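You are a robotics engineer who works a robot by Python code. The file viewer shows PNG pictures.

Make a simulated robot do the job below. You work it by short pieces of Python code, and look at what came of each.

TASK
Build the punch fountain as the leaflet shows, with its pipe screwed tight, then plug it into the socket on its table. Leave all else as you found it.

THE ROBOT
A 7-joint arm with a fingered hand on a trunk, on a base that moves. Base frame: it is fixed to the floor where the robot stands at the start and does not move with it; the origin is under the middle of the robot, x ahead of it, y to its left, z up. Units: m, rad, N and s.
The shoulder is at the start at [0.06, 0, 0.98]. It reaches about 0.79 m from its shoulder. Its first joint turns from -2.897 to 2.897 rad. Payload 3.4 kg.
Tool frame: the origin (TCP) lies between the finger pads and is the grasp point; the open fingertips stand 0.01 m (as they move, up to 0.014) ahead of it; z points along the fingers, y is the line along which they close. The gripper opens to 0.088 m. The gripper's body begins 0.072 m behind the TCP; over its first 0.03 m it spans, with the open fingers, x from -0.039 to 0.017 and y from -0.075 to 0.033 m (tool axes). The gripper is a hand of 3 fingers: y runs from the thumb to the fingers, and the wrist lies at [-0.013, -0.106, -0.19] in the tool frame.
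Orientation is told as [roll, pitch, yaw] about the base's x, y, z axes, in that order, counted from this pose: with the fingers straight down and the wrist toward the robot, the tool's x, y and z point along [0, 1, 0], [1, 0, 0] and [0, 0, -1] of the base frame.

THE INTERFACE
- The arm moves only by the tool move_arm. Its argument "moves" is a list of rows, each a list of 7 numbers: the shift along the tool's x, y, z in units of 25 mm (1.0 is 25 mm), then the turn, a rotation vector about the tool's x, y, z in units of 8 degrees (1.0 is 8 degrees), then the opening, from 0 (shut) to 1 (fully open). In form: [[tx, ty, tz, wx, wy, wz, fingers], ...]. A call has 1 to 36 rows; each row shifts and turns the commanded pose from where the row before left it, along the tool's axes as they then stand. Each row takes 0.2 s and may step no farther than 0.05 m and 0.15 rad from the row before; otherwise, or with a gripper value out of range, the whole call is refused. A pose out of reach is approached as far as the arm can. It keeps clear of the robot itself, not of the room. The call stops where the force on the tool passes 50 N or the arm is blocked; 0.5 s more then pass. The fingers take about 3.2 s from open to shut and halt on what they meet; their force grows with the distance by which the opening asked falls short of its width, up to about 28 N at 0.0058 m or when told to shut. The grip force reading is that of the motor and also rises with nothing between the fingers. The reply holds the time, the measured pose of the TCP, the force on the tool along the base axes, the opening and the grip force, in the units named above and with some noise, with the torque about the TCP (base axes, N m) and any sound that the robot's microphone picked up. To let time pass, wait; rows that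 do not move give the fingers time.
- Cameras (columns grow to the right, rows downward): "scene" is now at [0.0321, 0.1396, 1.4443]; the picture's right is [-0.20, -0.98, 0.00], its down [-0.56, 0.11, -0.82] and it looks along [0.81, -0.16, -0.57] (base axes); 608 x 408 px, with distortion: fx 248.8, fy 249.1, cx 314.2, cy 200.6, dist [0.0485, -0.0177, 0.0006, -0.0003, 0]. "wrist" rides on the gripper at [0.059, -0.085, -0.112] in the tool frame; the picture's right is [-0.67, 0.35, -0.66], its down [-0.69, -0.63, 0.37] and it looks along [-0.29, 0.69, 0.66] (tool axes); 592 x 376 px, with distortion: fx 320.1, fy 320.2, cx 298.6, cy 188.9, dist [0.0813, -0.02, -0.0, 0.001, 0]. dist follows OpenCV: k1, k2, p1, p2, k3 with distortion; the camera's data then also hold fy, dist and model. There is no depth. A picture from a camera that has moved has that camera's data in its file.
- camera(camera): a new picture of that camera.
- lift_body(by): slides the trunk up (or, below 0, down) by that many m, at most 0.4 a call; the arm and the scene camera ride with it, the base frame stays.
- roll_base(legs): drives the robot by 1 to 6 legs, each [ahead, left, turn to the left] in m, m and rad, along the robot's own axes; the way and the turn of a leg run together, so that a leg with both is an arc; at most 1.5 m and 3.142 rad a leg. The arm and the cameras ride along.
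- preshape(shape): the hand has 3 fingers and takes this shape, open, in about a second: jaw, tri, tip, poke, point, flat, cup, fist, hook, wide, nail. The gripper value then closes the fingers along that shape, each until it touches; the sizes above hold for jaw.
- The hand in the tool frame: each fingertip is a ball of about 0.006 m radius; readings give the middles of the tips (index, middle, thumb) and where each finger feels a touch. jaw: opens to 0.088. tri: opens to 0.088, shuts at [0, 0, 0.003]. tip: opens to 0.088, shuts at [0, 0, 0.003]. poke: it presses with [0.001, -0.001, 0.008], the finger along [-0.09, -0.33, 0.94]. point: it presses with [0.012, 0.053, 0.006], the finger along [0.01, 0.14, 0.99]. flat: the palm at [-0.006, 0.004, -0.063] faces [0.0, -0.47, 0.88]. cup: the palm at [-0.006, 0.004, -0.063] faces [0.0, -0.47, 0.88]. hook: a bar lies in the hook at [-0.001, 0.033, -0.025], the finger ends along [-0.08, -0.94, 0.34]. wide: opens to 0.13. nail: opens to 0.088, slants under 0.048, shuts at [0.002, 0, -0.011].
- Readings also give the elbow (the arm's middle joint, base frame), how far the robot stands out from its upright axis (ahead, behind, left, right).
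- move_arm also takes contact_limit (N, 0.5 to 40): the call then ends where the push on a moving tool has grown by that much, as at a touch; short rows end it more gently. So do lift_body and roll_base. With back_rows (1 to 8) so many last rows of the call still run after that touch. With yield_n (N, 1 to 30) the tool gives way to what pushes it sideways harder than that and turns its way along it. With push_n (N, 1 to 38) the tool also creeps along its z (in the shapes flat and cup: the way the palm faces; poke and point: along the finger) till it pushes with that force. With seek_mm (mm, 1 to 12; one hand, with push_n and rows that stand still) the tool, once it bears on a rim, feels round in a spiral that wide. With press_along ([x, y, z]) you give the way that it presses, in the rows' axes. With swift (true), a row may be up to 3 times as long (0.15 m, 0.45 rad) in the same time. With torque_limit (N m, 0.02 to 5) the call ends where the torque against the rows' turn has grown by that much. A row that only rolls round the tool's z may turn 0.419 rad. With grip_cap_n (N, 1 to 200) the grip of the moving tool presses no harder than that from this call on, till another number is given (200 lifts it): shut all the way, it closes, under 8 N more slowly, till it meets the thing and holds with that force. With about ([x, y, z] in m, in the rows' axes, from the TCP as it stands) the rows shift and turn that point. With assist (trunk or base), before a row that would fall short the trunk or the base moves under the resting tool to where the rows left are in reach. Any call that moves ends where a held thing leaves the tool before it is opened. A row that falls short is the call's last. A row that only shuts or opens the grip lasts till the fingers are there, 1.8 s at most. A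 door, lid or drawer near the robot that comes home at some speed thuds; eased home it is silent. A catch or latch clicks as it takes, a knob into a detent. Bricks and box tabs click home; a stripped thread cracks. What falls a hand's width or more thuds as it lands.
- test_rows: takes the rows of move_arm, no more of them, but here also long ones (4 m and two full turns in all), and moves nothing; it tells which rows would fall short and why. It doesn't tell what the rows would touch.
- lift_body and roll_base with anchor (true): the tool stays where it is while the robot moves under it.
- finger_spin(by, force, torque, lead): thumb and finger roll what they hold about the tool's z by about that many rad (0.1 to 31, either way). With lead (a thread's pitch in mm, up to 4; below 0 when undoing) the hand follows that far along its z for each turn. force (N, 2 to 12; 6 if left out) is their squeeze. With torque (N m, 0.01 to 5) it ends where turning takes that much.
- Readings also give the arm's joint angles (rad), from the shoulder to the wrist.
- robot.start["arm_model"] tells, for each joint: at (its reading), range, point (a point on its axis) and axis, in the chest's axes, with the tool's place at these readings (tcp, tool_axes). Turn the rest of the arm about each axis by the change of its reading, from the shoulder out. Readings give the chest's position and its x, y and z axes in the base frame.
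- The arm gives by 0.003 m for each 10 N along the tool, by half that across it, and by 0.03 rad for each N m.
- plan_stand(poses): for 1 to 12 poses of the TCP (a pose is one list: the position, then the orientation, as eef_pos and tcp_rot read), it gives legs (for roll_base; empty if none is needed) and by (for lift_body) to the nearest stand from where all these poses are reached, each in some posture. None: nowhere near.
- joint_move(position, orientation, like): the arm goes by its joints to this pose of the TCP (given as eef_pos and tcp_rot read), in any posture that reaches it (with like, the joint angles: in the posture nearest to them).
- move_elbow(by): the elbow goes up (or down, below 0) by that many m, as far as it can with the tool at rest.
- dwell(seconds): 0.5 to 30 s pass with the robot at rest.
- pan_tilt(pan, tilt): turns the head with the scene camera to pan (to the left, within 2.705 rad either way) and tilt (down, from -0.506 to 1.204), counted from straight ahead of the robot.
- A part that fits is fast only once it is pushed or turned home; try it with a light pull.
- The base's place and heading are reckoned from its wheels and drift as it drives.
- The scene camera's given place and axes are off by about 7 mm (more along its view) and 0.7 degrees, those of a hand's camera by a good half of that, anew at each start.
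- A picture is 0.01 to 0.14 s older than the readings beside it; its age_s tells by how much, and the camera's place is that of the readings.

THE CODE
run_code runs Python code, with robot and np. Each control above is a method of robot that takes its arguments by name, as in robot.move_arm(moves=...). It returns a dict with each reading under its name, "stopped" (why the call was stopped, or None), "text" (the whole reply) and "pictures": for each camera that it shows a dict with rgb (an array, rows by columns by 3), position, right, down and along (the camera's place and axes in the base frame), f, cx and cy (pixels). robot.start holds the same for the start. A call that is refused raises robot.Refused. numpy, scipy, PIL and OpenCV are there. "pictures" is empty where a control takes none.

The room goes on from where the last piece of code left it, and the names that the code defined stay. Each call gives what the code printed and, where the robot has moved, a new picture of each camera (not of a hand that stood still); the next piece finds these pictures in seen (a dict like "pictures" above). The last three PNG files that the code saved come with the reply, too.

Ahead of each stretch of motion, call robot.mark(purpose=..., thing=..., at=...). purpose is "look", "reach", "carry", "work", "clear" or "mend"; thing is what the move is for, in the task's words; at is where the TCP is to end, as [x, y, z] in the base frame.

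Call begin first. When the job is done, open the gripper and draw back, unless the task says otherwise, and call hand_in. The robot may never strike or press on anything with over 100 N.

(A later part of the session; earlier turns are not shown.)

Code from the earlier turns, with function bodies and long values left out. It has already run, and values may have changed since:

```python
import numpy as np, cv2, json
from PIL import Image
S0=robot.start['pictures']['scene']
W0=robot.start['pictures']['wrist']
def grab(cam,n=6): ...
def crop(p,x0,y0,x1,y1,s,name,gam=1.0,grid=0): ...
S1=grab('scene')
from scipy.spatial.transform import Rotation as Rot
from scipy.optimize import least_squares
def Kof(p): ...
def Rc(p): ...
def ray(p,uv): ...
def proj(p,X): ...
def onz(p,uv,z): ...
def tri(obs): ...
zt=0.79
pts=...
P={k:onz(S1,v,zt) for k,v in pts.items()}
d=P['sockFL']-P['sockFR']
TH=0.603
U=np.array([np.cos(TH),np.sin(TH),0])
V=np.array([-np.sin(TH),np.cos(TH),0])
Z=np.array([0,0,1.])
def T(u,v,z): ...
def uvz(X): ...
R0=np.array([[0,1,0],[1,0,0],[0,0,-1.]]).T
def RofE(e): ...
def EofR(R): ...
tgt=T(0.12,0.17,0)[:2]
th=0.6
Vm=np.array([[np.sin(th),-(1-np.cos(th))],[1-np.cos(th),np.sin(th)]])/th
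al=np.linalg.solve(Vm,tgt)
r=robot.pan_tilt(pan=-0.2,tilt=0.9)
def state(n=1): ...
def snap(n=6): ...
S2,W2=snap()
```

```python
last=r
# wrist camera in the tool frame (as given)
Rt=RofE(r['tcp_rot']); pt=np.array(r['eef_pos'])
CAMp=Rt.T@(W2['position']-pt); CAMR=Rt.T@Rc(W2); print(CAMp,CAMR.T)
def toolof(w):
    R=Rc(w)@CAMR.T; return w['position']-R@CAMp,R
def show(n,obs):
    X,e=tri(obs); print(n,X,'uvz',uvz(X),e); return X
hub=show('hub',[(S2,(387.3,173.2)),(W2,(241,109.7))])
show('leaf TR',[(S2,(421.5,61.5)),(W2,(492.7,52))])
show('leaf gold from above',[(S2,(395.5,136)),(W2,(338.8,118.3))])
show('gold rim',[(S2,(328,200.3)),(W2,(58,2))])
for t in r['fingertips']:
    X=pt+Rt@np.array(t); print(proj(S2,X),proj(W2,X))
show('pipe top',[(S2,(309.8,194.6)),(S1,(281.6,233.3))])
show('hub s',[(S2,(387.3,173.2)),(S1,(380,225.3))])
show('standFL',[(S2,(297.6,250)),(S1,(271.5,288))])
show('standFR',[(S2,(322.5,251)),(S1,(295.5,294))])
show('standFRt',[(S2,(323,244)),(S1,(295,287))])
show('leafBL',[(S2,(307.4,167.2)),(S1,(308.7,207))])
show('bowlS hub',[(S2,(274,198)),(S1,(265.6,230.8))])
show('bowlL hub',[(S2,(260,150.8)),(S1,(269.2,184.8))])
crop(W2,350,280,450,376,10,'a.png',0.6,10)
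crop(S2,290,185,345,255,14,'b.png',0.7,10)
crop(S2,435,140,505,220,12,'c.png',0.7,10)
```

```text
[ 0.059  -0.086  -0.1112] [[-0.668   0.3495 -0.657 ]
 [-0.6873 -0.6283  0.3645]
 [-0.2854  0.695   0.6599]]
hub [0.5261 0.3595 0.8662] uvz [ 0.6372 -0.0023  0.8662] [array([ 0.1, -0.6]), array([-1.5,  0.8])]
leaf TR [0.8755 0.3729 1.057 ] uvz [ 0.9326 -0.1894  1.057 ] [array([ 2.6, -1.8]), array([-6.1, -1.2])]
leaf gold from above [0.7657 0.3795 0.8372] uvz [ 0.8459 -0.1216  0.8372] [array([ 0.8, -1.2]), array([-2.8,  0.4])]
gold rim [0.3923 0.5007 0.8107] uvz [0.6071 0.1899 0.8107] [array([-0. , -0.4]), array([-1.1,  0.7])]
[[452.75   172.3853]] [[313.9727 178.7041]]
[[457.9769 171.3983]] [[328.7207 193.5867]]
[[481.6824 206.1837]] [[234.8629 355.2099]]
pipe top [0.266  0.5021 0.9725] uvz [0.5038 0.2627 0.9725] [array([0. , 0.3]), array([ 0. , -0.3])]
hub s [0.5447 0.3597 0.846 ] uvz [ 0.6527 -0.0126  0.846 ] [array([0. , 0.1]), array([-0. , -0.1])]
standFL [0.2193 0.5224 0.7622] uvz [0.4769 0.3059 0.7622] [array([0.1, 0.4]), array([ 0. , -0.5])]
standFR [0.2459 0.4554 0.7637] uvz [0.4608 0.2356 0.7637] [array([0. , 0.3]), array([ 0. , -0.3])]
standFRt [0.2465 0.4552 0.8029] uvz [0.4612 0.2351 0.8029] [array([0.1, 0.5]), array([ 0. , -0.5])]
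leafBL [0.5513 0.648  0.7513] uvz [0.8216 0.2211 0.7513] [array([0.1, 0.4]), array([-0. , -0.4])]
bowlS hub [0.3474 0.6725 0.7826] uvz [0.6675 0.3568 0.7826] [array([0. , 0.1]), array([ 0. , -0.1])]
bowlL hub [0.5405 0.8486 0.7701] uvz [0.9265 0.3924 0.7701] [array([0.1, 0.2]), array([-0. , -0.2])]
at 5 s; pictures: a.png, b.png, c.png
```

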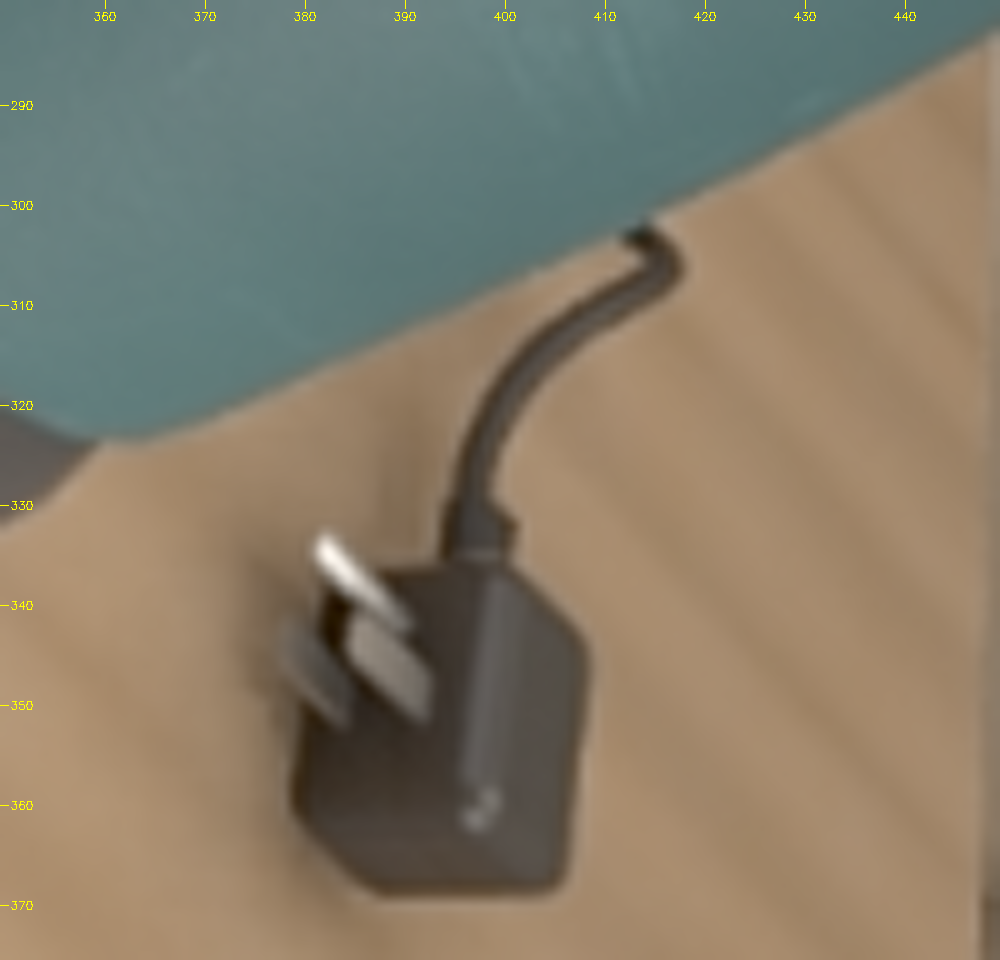

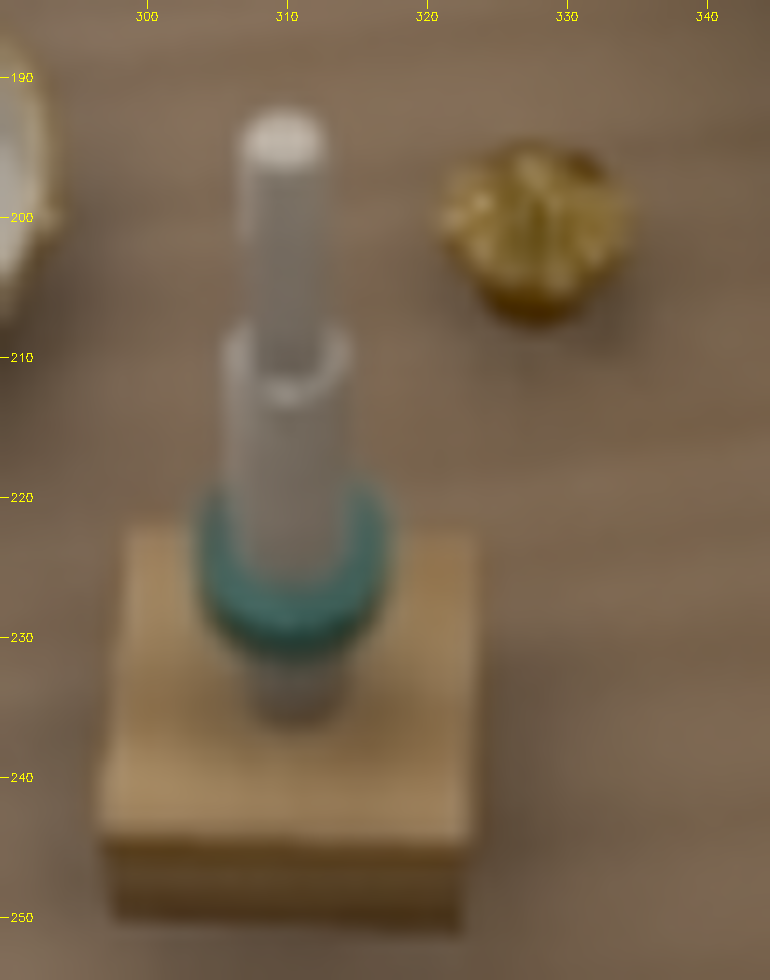

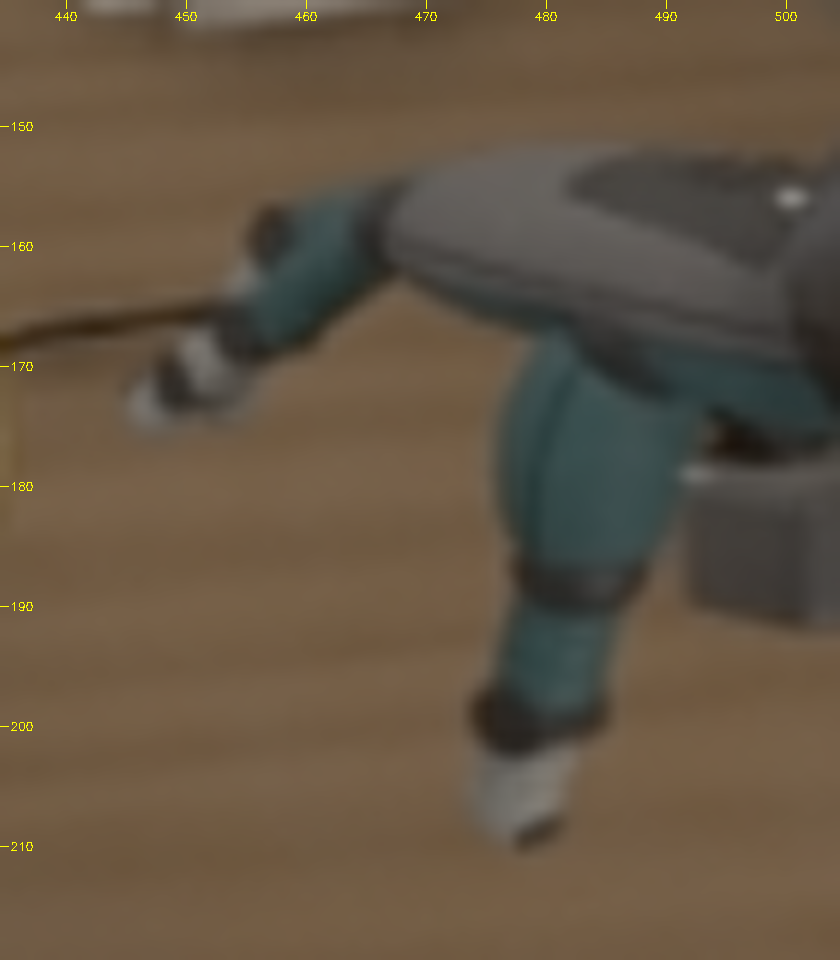

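```python
from scipy.spatial.transform import Slerp
CMD={'p':np.array(last['eef_pos']),'R':RofE(last['tcp_rot']),'g':1.0}
CMD['p'],CMD['R']=toolof(W2)
def brief(r):
    print('t',r['t'],'stopped',r['stopped'],'pos',r['eef_pos'],'uvz',uvz(np.array(r['eef_pos'])),'rot',r['tcp_rot'],'F',r['contact_force'],'M',r['moment'],'open',r['opening'],'gf',r['gripper_force'])
    skip=('t:','eef_pos','tcp_rot','contact_force:','moment:','opening','gripper_force','chest','head pan','stands out','robot x','shape','trunk')
    for l in r['text'].split('\n'):
        if not l.startswith(skip): print('   ',l)
def rows_from(poses,start=None):
    s=start or CMD; p,R=s['p'].copy(),s['R'].copy(); rows=[]
    for (p2,R2,g) in poses:
        t=R.T@(p2-p)/0.025; w=Rot.from_matrix(R.T@R2).as_rotvec()/np.radians(8)
        rows.append([float(x) for x in [*t,*w,min(1,max(0,g))]]); p,R=p2,R2
    return rows
def plan(wps,step=0.035,rstep=0.12,start=None,smooth=0.25,ease=True,nmin=1):
    s=start or CMD
    W=[(s['p'],s['R'],s['g'])]
    for w in wps:
        W.append((np.array(w[0],float) if w[0] is not None else W[-1][0], w[1] if w[1] is not None else W[-1][1], w[2] if w[2] is not None else W[-1][2]))
    L=[max(np.linalg.norm(b[0]-a[0])/step,Rot.from_matrix(a[1].T@b[1]).magnitude()/rstep,1e-3) for a,b in zip(W[:-1],W[1:])]
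    S=np.r_[0,np.cumsum(L)]; sl=Slerp(S,Rot.from_matrix([w[1] for w in W])); Pp=np.array([w[0] for w in W]); G=[w[2] for w in W]
    def at(x): return np.array([np.interp(x,S,Pp[:,i]) for i in range(3)])
    n=max(nmin,int(np.ceil(S[-1]+(1.0 if ease and S[-1]>1.5 else 0))))
    wt=np.ones(n)
    if ease and n>2: wt[0]=wt[-1]=0.5
    xs=np.cumsum(wt)/wt.sum()*S[-1]; out=[]
    h0=smooth*min(L)*2 if len(L)>1 else 0
    for x in xs:
        x=min(x,S[-1]); h=min(h0,x,S[-1]-x)
        xx=np.clip(np.linspace(x-h,x+h,9),0,S[-1])
        out.append((np.mean([at(y) for y in xx],0),sl(xx).mean().as_matrix(),float(np.interp(x,S,G))))
    return out
def run(poses,quiet=False,**kw):
    global last
    for i in range(0,len(poses),36):
        ch=poses[i:i+36]
        r=robot.move_arm(moves=rows_from(ch),**kw); last=r
        if r['stopped'] or any(k in kw for k in('push_n','yield_n')):
            CMD['p']=np.array(r['eef_pos']);CMD['R']=RofE(r['tcp_rot']);CMD['g']=ch[-1][2]
            if r['stopped']: break
        else:
            CMD['p'],CMD['R'],CMD['g']=ch[-1]
    if not quiet:
        brief(r); print('    err mm',1000*(np.array(r['eef_pos'])-CMD['p']),'rot',Rot.from_matrix(RofE(r['tcp_rot'])@CMD['R'].T).as_rotvec())
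    return r
def test(poses,start=None):
    k=int(np.ceil(len(poses)/36)); ps=poses[::-1][::k][::-1]
    t=robot.test_rows(moves=rows_from(ps,start)); print(t['text']); return t
def still(n,g=None): return [(CMD['p'],CMD['R'],CMD['g'] if g is None else g)]*n
def Ryaw(a): return RofE([0,0,TH+a])
VIEWS={}
def look(name,n=6):
    s,w=snap(n); p,R=toolof(w)
    for d in (s,w): d['tcp']=p; d['R']=R; d['tips']=np.array(last['fingertips']); d['q']=np.array(last['joint angles'])
    VIEWS['S'+name]=s;VIEWS['W'+name]=w; return s,w
S2,W2=look('2')
pre=T(0.495,0.262,1.035)
mid=T(0.455,0.11,1.04)
test(plan([(mid,Ryaw(0),0.7),(pre,Ryaw(0),0.5),(pre-0.075*Z,None,None),(pre+0.1*Z,None,None),(T(0.637,0,1.13),None,None),(T(0.637,0,1.03),None,None)]))
robot.mark(purpose="reach", thing="pipe", at=[0.266,0.502,0.96])
last=robot.preshape(shape='tip'); brief(last)
run(plan([(mid,Ryaw(0),0.7)]))
S3,W3=look('3')
```

```text
every row is in reach
fingertips at the last pose, as now bent (base frame): [[0.562, 0.394, 1.027], [0.571, 0.383, 1.026], [0.484, 0.333, 1.028]]
t 6.2 stopped None pos [0.3926, 0.1887, 1.014] uvz [ 0.4304 -0.0672  1.014 ] rot [0.0, -0.002, 0.624] F [0.5, -0.3, 0.2] M [0.02, 0.0, -0.01] open 0.0879 gf 0.0
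    fingertips: [[0.0013, 0.0492, 0.0012], [-0.007, -0.003, -0.0384], [0.0008, -0.0505, 0.0011]]
    joint angles: [0.49, -0.215, -0.527, 1.988, 0.511, 1.038, -1.223]
    elbow: [0.0237, 0.228, 1.2394]
t 8.9 stopped None pos [0.3112, 0.3475, 1.0412] uvz [0.4534 0.1097 1.0412] rot [0.001, 0.004, 0.607] F [0.8, -0.5, 0.2] M [-0.01, -0.03, -0.01] open 0.0628 gf 0.0
    fingertips: [[-0.0005, 0.0375, 0.0037], [-0.0075, -0.0027, -0.0381], [0.0003, -0.0378, 0.0037]]
    joint angles: [0.527, -0.628, 0.035, 2.246, 0.363, 0.969, -0.593]
    elbow: [-0.077, 0.2378, 1.2121]
    joints allow a turn about the tool's z of: [0.0, -2.094]
    err mm [-1.1725 -1.1379  1.2   ] rot [-0.0015  0.0039  0.004 ]
at 9 s; pictures: scene, wrist
```

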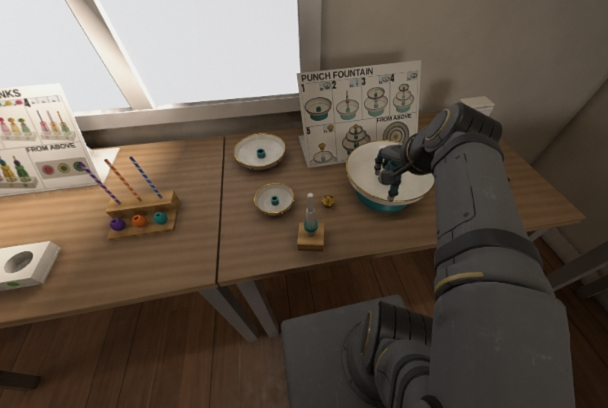

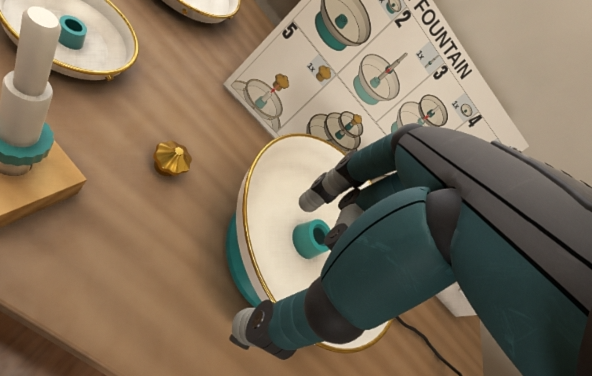

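```python
crop(W3,0,0,210,210,5,'a.png',1,20)
crop(W3,215,0,535,160,4,'b.png',1,20)
crop(W3,220,150,380,360,5,'c.png',1,10)
```

```text
at 9 s; pictures: a.png, b.png, c.png
```

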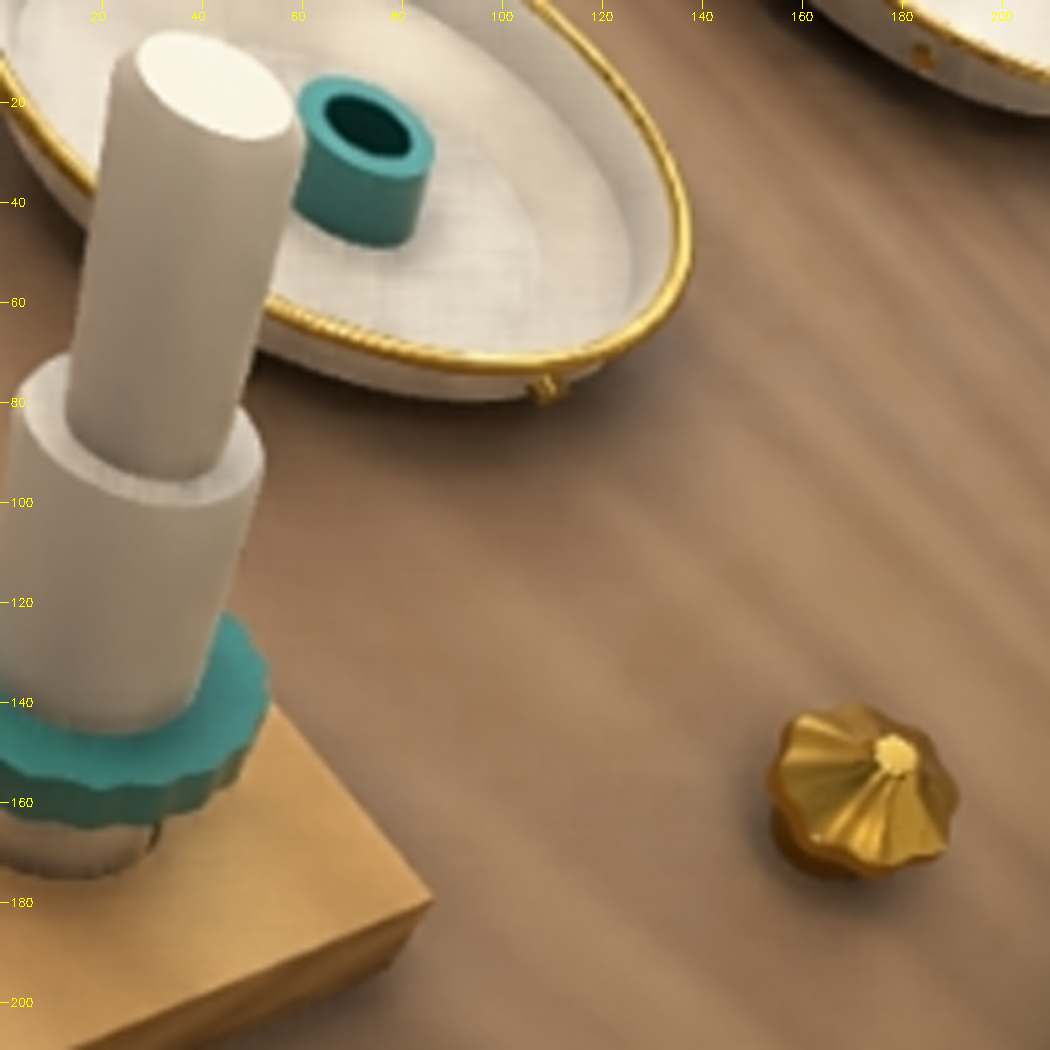

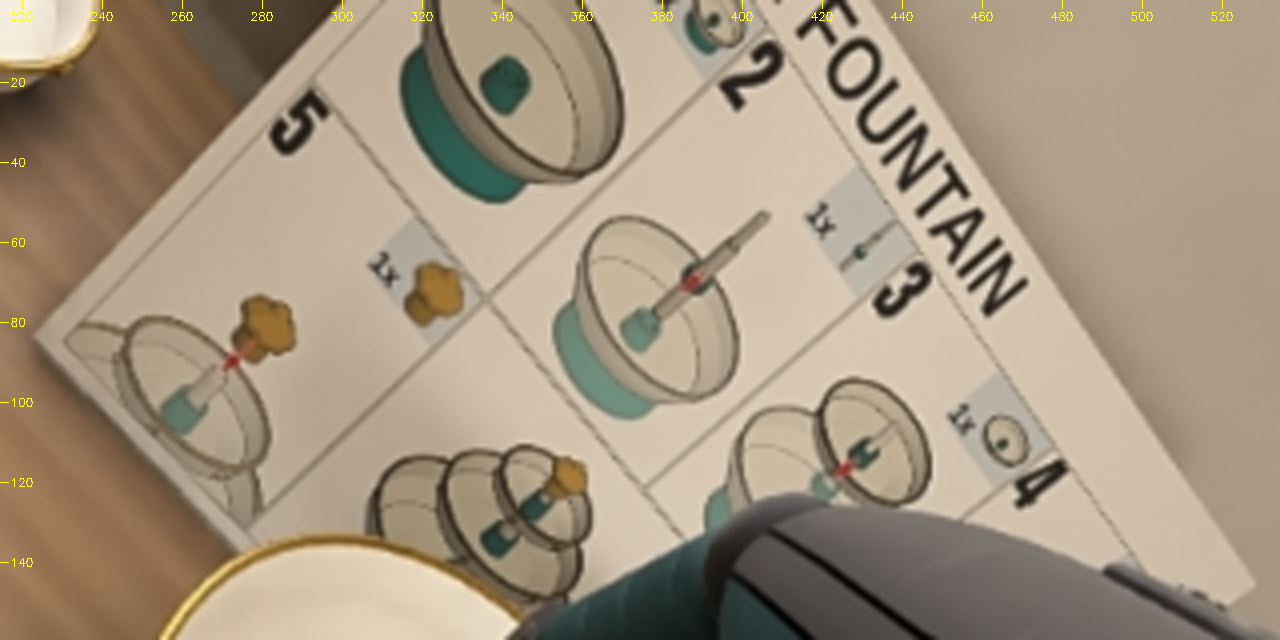

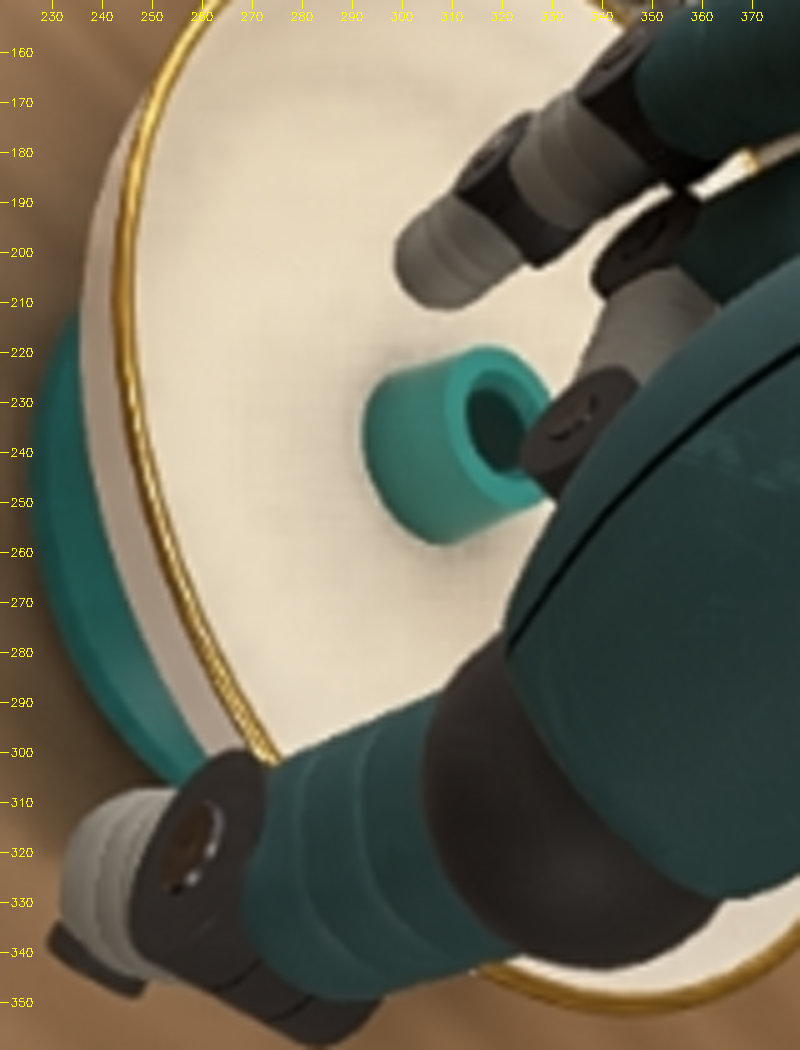

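```python
ptop=show('pipe top',[(S2,(309.8,194.6)),(W3,(42.5,16.5))])
show('gold top',[(S2,(327.8,196.7)),(W3,(178.5,150.6))])
show('hubS',[(S2,(274,198)),(W3,(73,24.6))])
show('hub',[(W2,(241,109.7)),(W3,(321,234.3))])
show('leafTR',[(W2,(492.7,52)),(W3,(528.5,145.5))])
show('leafBL',[(S2,(307.4,167.2)),(W3,(222.7,84))])
show('stand BRt',[(S2,(323.6,222.7)),(W3,(86.2,179.7))])
for t in W3['tips']: print(proj(W3,W3['tcp']+W3['R']@t))
run(plan([(ptop+0.045*Z,Ryaw(0),0.5)]))
S4,W4=look('4')
```

```text
pipe top [0.2555 0.4974 0.9894] uvz [0.4925 0.2647 0.9894] [array([-0.1, -0.6]), array([-2.1,  2. ])]
gold top [0.4084 0.5079 0.8058] uvz [0.6244 0.1867 0.8058] [array([-0.1, -0.2]), array([-0.3,  0.4])]
hubS [0.3339 0.6615 0.808 ] uvz [0.6501 0.3555 0.808 ] [array([-0.1, -0.8]), array([-1.7,  1.5])]
hub [0.5138 0.3496 0.8836] uvz [ 0.6215 -0.0034  0.8836] [array([ 0.7, -0.4]), array([-0.6,  0.4])]
leafTR [0.8854 0.3692 1.0624] uvz [ 0.9386 -0.198   1.0624] [array([ 0.5, -0.2]), array([-0.5,  0.1])]
leafBL [0.5424 0.6428 0.7685] uvz [0.8113 0.2219 0.7685] [array([ 0.2, -1.1]), array([-2.1,  1. ])]
stand BRt [0.3037 0.4776 0.8171] uvz [0.521  0.2211 0.8171] [array([0.2, 0.3]), array([ 0.4, -1. ])]
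[[311.8926 198.173 ]]
[[364.2649 240.4109]]
[[248.5568 322.7844]]
t 10.7 stopped None pos [0.256, 0.4987, 1.0334] uvz [0.4937 0.2656 1.0334] rot [-0.001, 0.003, 0.604] F [1.2, -0.4, -0.1] M [-0.01, 0.02, 0.02] open 0.0429 gf 0.0
    fingertips: [[0.0, 0.0279, 0.0046], [-0.0071, -0.0032, -0.0395], [0.0001, -0.0281, 0.0019]]
    joint angles: [0.431, -0.595, 0.513, 2.176, 0.274, 0.86, 0.009]
    elbow: [-0.0722, 0.2427, 1.2115]
    joints allow a turn about the tool's z of: [0.0, -2.618]
    err mm [ 0.4562  1.3256 -0.9682] rot [-0.0025  0.0019  0.001 ]
at 11 s; pictures: scene, wrist
```

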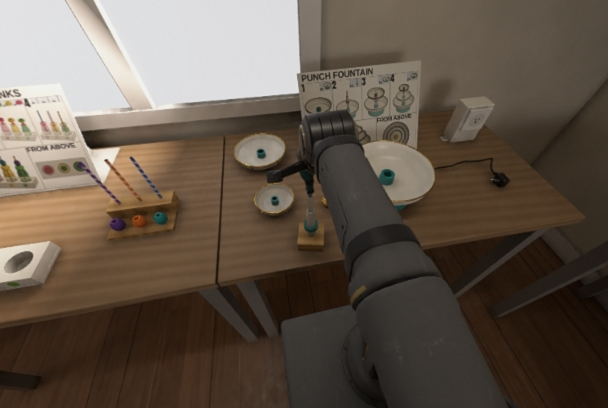

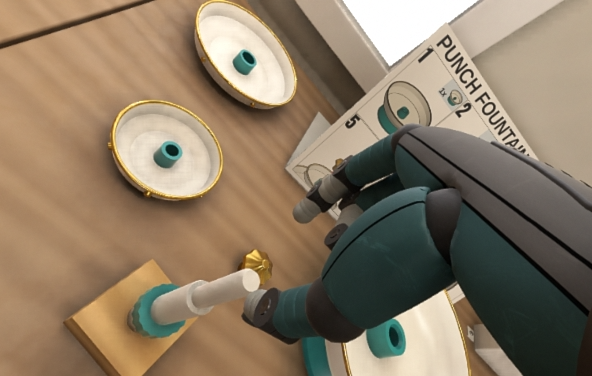

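```python
crop(W4,55,235,295,376,5,'a.png',1,10)
crop(W4,100,0,360,210,5,'b.png',1,10)
crop(W4,290,280,490,376,6,'c.png',1,10)
```

```text
at 11 s; pictures: a.png, b.png, c.png
```

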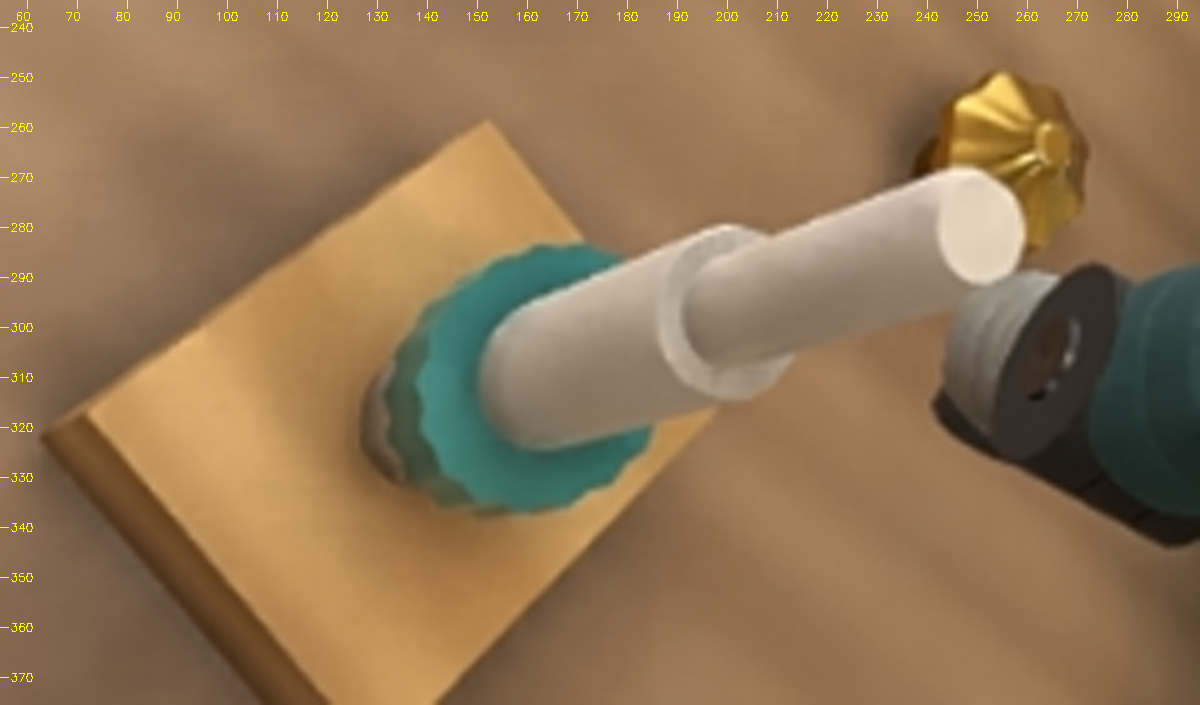

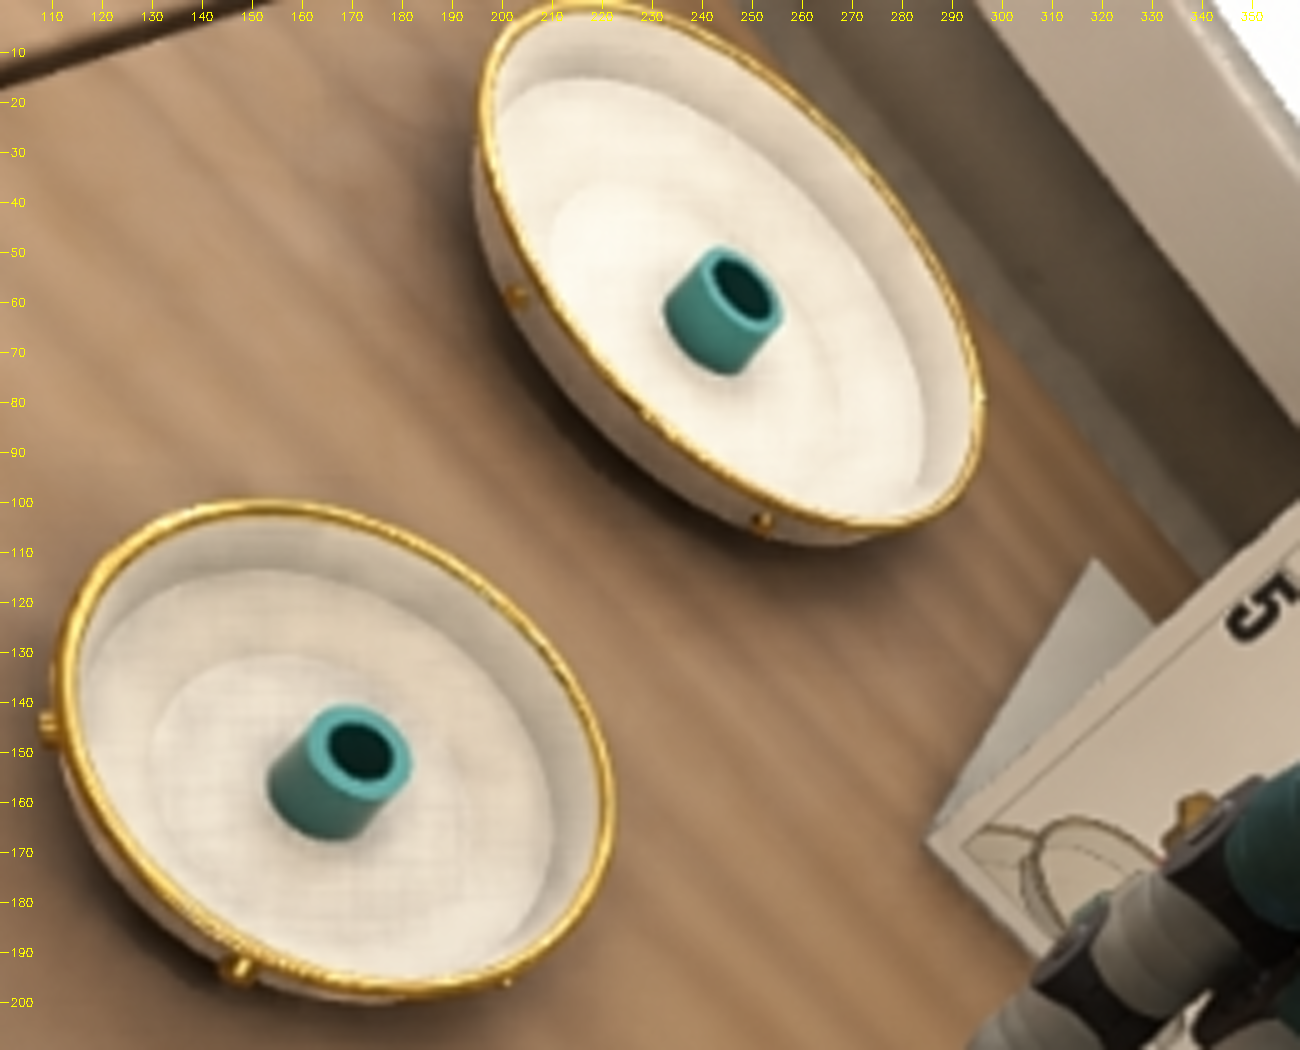

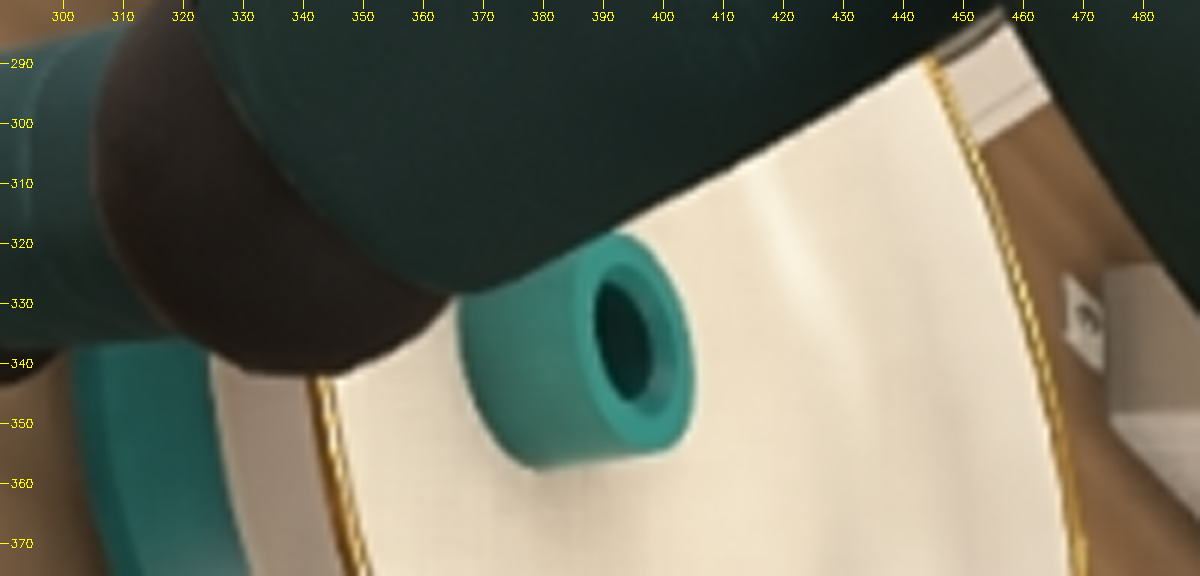

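```python
OBS={
'pipe':{'S2':(309.8,194.6),'W3':(42.5,16.5),'W4':(250.8,279.5)},
'gold':{'S2':(327.8,196.7),'W3':(178.5,150.6),'W4':(264.4,263.2)},
'hubS':{'S2':(274,198),'W3':(73,24.6),'W4':(171.6,149.6)},
'hubL':{'S2':(260,150.8),'W4':(248.2,57.4)},
'hub':{'S2':(387.3,173.2),'W2':(241,109.7),'W3':(321,234.3),'W4':(395,336.3)},
'leafTR':{'S2':(421.5,61.5),'W2':(492.7,52),'W3':(528.5,145.5)},
'leafBL':{'S2':(307.4,167.2),'W3':(222.7,84),'W4':(284.6,167.8)},
'standBR':{'S2':(323.6,222.7),'W3':(86.2,179.7)},
'standBL':{'S2':(298.6,222.2),'W4':(152.2,258.2)},
'standFL':{'S2':(296.5,244),'W4':(71.6,316.6)},
'standFLb':{'S2':(297.6,250),'W4':(62.4,321.8)},
'above':{'S2':(395.5,136),'W2':(338.8,118.3)},
'spoutS':{'W3':(109,77.3),'W4':(147.5,193.5)},
'spoutL':{'W3':(184.3,11),'W4':(252.3,103.7)},
'arrow3':{'W2':(379.8,14.5),'W3':(425.6,116.7)},
'picgold':{'W2':(304,14.5),'W3':(357.2,118.3)},
'icon3':{'W2':(422.9,7.4),'W3':(465,110.3)},
}
TIPOBS=[('W3',0,(308.8,201.0),1.0),('W3',2,(249,326.5),2.0),('S2',2,(477.8,206.3),1.2),('S2',0,(447.8,172.8),1.2)]
def corr(v,c,d=None):
    p=dict(v); R=Rc(v); pos=v['position']+R@c[:3]; R2=R@Rot.from_rotvec(c[3:]).as_matrix()
    if d is not None:
        pos=pos+d[:3]; R2=Rot.from_rotvec(d[3:]).as_matrix()@R2
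    p['position']=pos; p['right'],p['down'],p['along']=R2.T; return p
def fproj(p,X):
    R=np.array([p['right'],p['down'],p['along']]); Xc=(np.atleast_2d(X)-p['position'])@R.T
    x=Xc[:,0]/Xc[:,2];y=Xc[:,1]/Xc[:,2];k1,k2,p1,p2,_=p['dist'];r2=x*x+y*y;f=1+k1*r2+k2*r2*r2
    return np.c_[p['f']*(x*f+2*p1*x*y+p2*(r2+2*x*x))+p['cx'],p['fy']*(y*f+p1*(r2+2*y*y)+2*p2*x*y)+p['cy']]
CAL={'W':np.zeros(6),'S':np.zeros(6)};PT={};DV={}
def BA(sp=0.0003,sr=0.0007,verbose=True):
    names=list(OBS); vs=sorted({v for o in OBS.values() for v in o})
    X0=[tri([(VIEWS[v],uv) for v,uv in OBS[n].items()])[0] for n in names]
    def un(x): return {'W':x[:6],'S':x[6:12]},x[12:12+6*len(vs)].reshape(-1,6),x[12+6*len(vs):].reshape(-1,3)
    def res(x):
        c,d,X=un(x); cv={v:corr(VIEWS[v],c[v[0]],d[i]) for i,v in enumerate(vs)}; e=[]
        for n,Xn in zip(names,X):
            for v,uv in OBS[n].items(): e+=list((fproj(cv[v],Xn)[0]-uv)/0.5)
        for v,i,uv,s in TIPOBS:
            w=VIEWS[v]; t=w['tips'][i] if isinstance(i,int) else np.array(i)
            e+=list((fproj(corr(w,c[v[0]]),w['tcp']+w['R']@t)[0]-uv)/s)
        e+=list(c['W']/np.r_[[.003]*3,[.005]*3])+list(c['S']/np.r_[.005,.005,.008,[.009]*3])+list((d/np.r_[[sp]*3,[sr]*3]).ravel())
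        return np.array(e)
    s=least_squares(res,np.r_[np.zeros(12+6*len(vs)),np.ravel(X0)],x_scale=0.001,loss='soft_l1',f_scale=2)
    c,d,X=un(s.x); sd=un(np.sqrt(np.diag(np.linalg.inv(s.jac.T@s.jac))))
    CAL.update(c); DV.update(dict(zip(vs,d)))
    print('cost',s.cost,'W',c['W'],sd[0]['W'],'\nS',c['S'])
    for n,Xn,sx in zip(names,X,sd[2]):
        PT[n]=Xn
        if verbose: print(n,Xn,uvz(Xn),'sd',np.round(sx*1000,1),{v:tuple(np.round(fproj(C(v),Xn)[0]-uv,1).tolist()) for v,uv in OBS[n].items()})
    for v,i,uv,s_ in TIPOBS:
        w=VIEWS[v]; t=w['tips'][i] if isinstance(i,int) else np.array(i); print(v,i,fproj(corr(w,c[v[0]]),w['tcp']+w['R']@t)[0]-uv)
def C(v): return corr(VIEWS[v],CAL[v[0]],DV.get(v))
BA()
```

```text
cost 213.37047523594453 W [ 0.0012 -0.0014 -0.0005  0.0006 -0.0012  0.0009] [0.0008 0.0008 0.0017 0.0038 0.0039 0.0022] 
S [-0.0018  0.0003 -0.0082  0.0077  0.0088  0.0076]
pipe [0.2547 0.4933 0.9983] [0.4895 0.2618 0.9983] sd [1.4 0.6 1.5] {'S2': (-0.1, -0.4), 'W3': (0.2, -0.1), 'W4': (-0.3, 0.2)}
gold [0.391  0.4956 0.8379] [0.6031 0.1865 0.8379] sd [2.  1.1 2.4] {'S2': (0.1, 0.2), 'W3': (-0.1, 0.0), 'W4': (0.1, -0.1)}
hubS [0.3307 0.6526 0.8239] [0.6424 0.3499 0.8239] sd [2.1 1.5 2.6] {'S2': (-0.1, -0.2), 'W3': (0.1, -0.1), 'W4': (-0.2, 0.2)}
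hubL [0.5068 0.8088 0.8247] [0.8761 0.3788 0.8247] sd [18.9 16.2 17.6] {'S2': (0.2, -0.1), 'W4': (-0.1, -0.0)}
hub [0.5154 0.3517 0.8829] [ 0.624  -0.0026  0.8829] sd [1.7 1.2 1.8] {'S2': (0.1, 0.2), 'W2': (0.2, 0.1), 'W3': (-0.9, -0.2), 'W4': (0.5, -0.0)}
leafTR [0.8813 0.3694 1.0635] [ 0.9354 -0.1956  1.0635] sd [4.8 1.9 2.6] {'S2': (-0.2, -0.7), 'W2': (-0.2, -0.2), 'W3': (0.0, 0.5)}
leafBL [0.5219 0.6245 0.7991] [0.784  0.2184 0.7991] sd [3.3 2.  3.4] {'S2': (0.3, 0.1), 'W3': (0.2, -0.2), 'W4': (-0.2, 0.1)}
standBR [0.2979 0.4709 0.837 ] [0.5124 0.2189 0.837 ] sd [2.2 1.9 4.9] {'S2': (0.2, 0.3), 'W3': (0.0, -0.1)}
standBL [0.2743 0.5385 0.8332] [0.5313 0.2879 0.8332] sd [3.1 1.3 6.8] {'S2': (0.2, -0.1), 'W4': (-0.0, -0.0)}
standFL [0.2086 0.5131 0.8337] [0.4628 0.3043 0.8337] sd [1.8 0.9 4.9] {'S2': (0.0, -0.0), 'W4': (-0.0, -0.0)}
standFLb [0.2084 0.5128 0.8001] [0.4625 0.3042 0.8001] sd [1.9 1.  5.2] {'S2': (-0.4, 0.1), 'W4': (0.1, 0.1)}
above [0.7473 0.3708 0.8555] [ 0.8259 -0.1184  0.8555] sd [6.5 2.7 4.4] {'S2': (-0.1, 0.3), 'W2': (0.1, -0.0)}
spoutS [0.3537 0.6042 0.8048] [0.6339 0.297  0.8048] sd [3.2 3.1 5.5] {'W3': (-2.8, 1.1), 'W4': (48.0, -1.2)}
spoutL [0.4835 0.7266 0.819 ] [0.8103 0.3243 0.819 ] sd [3.1 2.5 3.3] {'W3': (0.3, -0.2), 'W4': (-0.3, 0.2)}
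arrow3 [0.7534 0.4707 0.9796] [ 0.8875 -0.0396  0.9796] sd [3.7 2.1 2.5] {'W2': (0.0, -0.0), 'W3': (-0.0, 0.0)}
picgold [0.6745 0.5069 0.9084] [0.843  0.035  0.9084] sd [3.2 2.2 2.6] {'W2': (0.1, -0.0), 'W3': (-0.1, 0.0)}
icon3 [0.7965 0.4576 1.0239] [ 0.9155 -0.0748  1.0239] sd [4.  2.1 2.5] {'W2': (-0.0, 0.0), 'W3': (0.0, -0.0)}
W3 0 [ 1.3644 -0.0956]
W3 2 [-2.7818 -0.1549]
S2 2 [-1.1384  0.307 ]
S2 0 [0.4711 0.9314]
at 11 s; pictures: none, as the robot has not moved
```

```python
OBS['spoutS']['W4']=(201,196.3)
BA(verbose=False)
def circ(c,r,n=Z,N=120):
    n=n/np.linalg.norm(n); a=np.cross(n,[1,0,0.] if abs(n[0])<.9 else [0,1.,0]); a/=np.linalg.norm(a); b=np.cross(n,a); t=np.linspace(0,2*np.pi,N+1)
    return c+r*(np.outer(np.cos(t),a)+np.outer(np.sin(t),b))
def dpoly(P,uv):
    uv=np.atleast_2d(uv); a=P[:-1];d=P[1:]-a
    t=np.clip(((uv[:,None]-a)*d).sum(-1)/(d*d).sum(-1),0,1); e=uv[:,None]-(a+t[...,None]*d); D=np.linalg.norm(e,axis=-1); i=D.argmin(1); k=np.arange(len(uv))
    return D[k,i]*np.sign(d[i,0]*e[k,i,1]-d[i,1]*e[k,i,0])
def fitc(obs,c0,r0,z=None,r=None,tilt=False,name=''):
    def un(x): return np.r_[x[:2],x[2] if z is None else z],(x[3] if r is None else r),(np.r_[x[4:6],1] if tilt else Z)
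    def res(x):
        c,rr,n=un(x); return np.r_[np.concatenate([dpoly(fproj(C(v),circ(c,rr,n)),np.array(p,float)) for v,p in obs.items()]),1e-3*(x-x0)]
    x0=np.r_[c0,r0,0,0]; s=least_squares(res,x0,x_scale=0.001,loss='soft_l1'); c,rr,n=un(s.x)
    print(name,'c',c,'uvz',uvz(c),'r',round(rr,5),'n',n,'rms',np.sqrt(np.mean(s.fun[:-6]**2)).round(2)); return c,rr,n
def zp(x0,y0,s,pts): return [(x0+x/s-0.5,y0+y/s-0.5) for x,y in pts]
a3=lambda p:zp(0,0,5,p); a4=lambda p:zp(55,235,5,p); b4=lambda p:zp(100,0,5,p)
fitc({'W3':a3([(136,58),(150,38),(180,31),(230,43),(275,76),(293,112),(280,133),(250,140),(200,128),(155,96)]),'W4':a4([(938,215),(945,185),(972,168),(1005,185),(1024,230),(1015,265),(985,284),(952,262)])},PT['pipe'],0.006,name='top')
fitc({'W3':a3([(17,400),(30,375),(60,355),(35,445),(90,484),(150,503),(200,505),(245,488),(264,455),(250,415)]),'W4':a4([(659,315),(668,268),(695,235),(730,224),(765,232),(670,360),(700,391),(735,399),(770,385),(790,362)])},PT['pipe']-0.06*Z,0.01,name='shoulder')
fitc({'W3':a3([(15,700),(60,725),(110,734),(160,725),(190,705)]),'W4':a4([(479,380),(487,342),(505,315),(490,418),(515,443),(545,450)])},PT['pipe']-0.11*Z,0.01,name='collar')
fitc({'W3':a3([(690,240),(660,130),(600,55),(660,320),(560,364),(480,366),(380,345),(290,312),(60,165),(10,90)]),'W4':b4([(63,680),(95,575),(170,522),(270,506),(400,535),(520,620),(590,720),(608,820),(580,920),(500,975),(400,990),(280,965),(170,895),(90,790)])},PT['hubS'],0.055,name='bowlS rim')
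fitc({'W3':a3([(298,103),(315,80),(345,75),(390,90),(425,122),(434,152),(420,175),(385,177),(340,160),(310,135)]),'W4':b4([(308,745),(320,715),(350,705),(390,722),(411,760),(398,790),(370,798),(328,780)])},PT['hubS'],0.012,name='hubS outer')
fitc({'W3':a3([(324,110),(345,94),(385,106),(411,140),(390,157),(350,145)]),'W4':b4([(328,745),(352,722),(382,735),(394,760),(368,780),(340,768)])},PT['hubS'],0.007,name='hubS inner')
fitc({'W4':b4([(485,110),(505,35),(560,2),(680,15),(800,105),(910,235),(978,380),(960,485),(880,527),(770,507),(650,412),(560,300),(500,190)]),'W3':a3([(890,3),(960,42),(1040,75)])+zp(215,0,4,[(20,66),(60,60),(90,35),(100,5)])},PT['hubL'],0.085,name='bowlL rim')
fitc({'W4':b4([(703,262),(720,247),(755,262),(780,295),(782,318),(762,331),(730,316),(708,288)])},PT['hubL'],0.014,z=0.826,name='hubL outer')
for k in ['pipe','hub','gold','hubS','hubL','standFLb','leafBL']: print(k,PT[k],uvz(PT[k]))
```

```text
cost 13.431822674278681 W [ 0.0012 -0.0015 -0.0005  0.0004 -0.0011  0.0012] [0.0008 0.0008 0.0017 0.0037 0.0039 0.0022] 
S [-0.0018  0.0003 -0.0083  0.0077  0.0089  0.0078]
W3 0 [ 1.3551 -0.1001]
W3 2 [-2.7568 -0.1256]
S2 2 [-1.1564  0.2868]
S2 0 [0.4508 0.9223]
top c [0.2549 0.4933 0.9982] uvz [0.4897 0.2618 0.9982] r 0.00567 n [0. 0. 1.] rms 0.37
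shoulder c [0.2544 0.4931 0.9419] uvz [0.4892 0.2618 0.9419] r 0.0105 n [0. 0. 1.] rms 0.39
collar c [0.2543 0.4932 0.8839] uvz [0.4891 0.262  0.8839] r 0.01114 n [0. 0. 1.] rms 0.19
bowlS rim c [0.3316 0.6529 0.8278] uvz [0.6434 0.3497 0.8278] r 0.06023 n [0. 0. 1.] rms 0.5
hubS outer c [0.331  0.6527 0.8234] uvz [0.6428 0.3498 0.8234] r 0.0118 n [0. 0. 1.] rms 0.34
hubS inner c [0.3309 0.6525 0.824 ] uvz [0.6426 0.3498 0.824 ] r 0.00738 n [0. 0. 1.] rms 0.1
bowlL rim c [0.5104 0.8122 0.8318] uvz [0.881  0.3795 0.8318] r 0.09226 n [0. 0. 1.] rms 0.81
hubL outer c [0.5055 0.8075 0.826 ] uvz [0.8743 0.3784 0.826 ] r 0.01517 n [0. 0. 1.] rms 0.14
pipe [0.2547 0.4933 0.9983] [0.4896 0.2618 0.9983]
hub [0.5154 0.3517 0.8829] [ 0.624  -0.0027  0.8829]
gold [0.391  0.4956 0.8379] [0.6031 0.1864 0.8379]
hubS [0.3308 0.6527 0.8238] [0.6426 0.3499 0.8238]
hubL [0.5079 0.8097 0.8236] [0.8775 0.3789 0.8236]
standFLb [0.2083 0.5128 0.8003] [0.4624 0.3042 0.8003]
leafBL [0.522  0.6245 0.799 ] [0.7841 0.2183 0.799 ]
at 11 s; pictures: none, as the robot has not moved
```

```python
g=np.array([0.2547,0.4933,0.982])
robot.mark(purpose="reach", thing="pipe", at=list(g))
run(plan([(g+0.025*Z,None,0.42),(g-np.array([0.0002,0.0006,0]),None,0.36)],step=0.02))
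S5,W5=look('5')
def over(v,curves,box,s,name,gam=1,grid=10):
    p=C(v); im=crop(p,*box,s,None,gam,grid)
    for i,cu in enumerate(curves):
        uv=(fproj(p,cu)-box[:2]+0.5)*s; col=[(255,0,0),(0,0,255),(255,0,255),(0,255,0)][i%4]
        if len(uv)==1: cv2.drawMarker(im,tuple(int(x) for x in uv[0]),col,cv2.MARKER_CROSS,10,1)
        else: cv2.polylines(im,[np.round(uv*8).astype(np.int32)],False,col,1,cv2.LINE_AA,3)
    Image.fromarray(im).save(name)
def tipc(v,r=0.006):
    w=VIEWS[v]; return [circ(w['tcp']+w['R']@t,r,w['tcp']+w['R']@t-w['position']) for t in w['tips']]
print(W5['tcp'],W5['R'].T@(PT['pipe']-W5['tcp']))
over('W5',tipc('W5')+[circ(PT['pipe'],0.0057),circ(np.array([0.2544,0.4931,0.9419]),0.0105),[W5['tcp']]],(120,170,380,350),5,'a.png')
```

```text
t 12.1 stopped None pos [0.2548, 0.4947, 0.9807] uvz [0.4904 0.263  0.9807] rot [0.0, 0.003, 0.606] F [-0.4, -0.1, 0.1] M [0.0, -0.01, 0.0] open 0.0307 gf 0.0
    fingertips: [[-0.0004, 0.0222, 0.0022], [-0.0071, -0.0032, -0.0395], [-0.0005, -0.0218, 0.0022]]
    joint angles: [0.4, -0.59, 0.525, 2.347, 0.295, 0.689, -0.005]
    elbow: [-0.0699, 0.2376, 1.2121]
    joints allow a turn about the tool's z of: [0.0, -3.316]
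    err mm [ 0.3  2.  -1.3] rot [-0.0017  0.0025  0.003 ]
[0.2558 0.4933 0.9815] [ 0.0006 -0.0009 -0.0168]
at 12 s; pictures: scene, wrist, a.png
```

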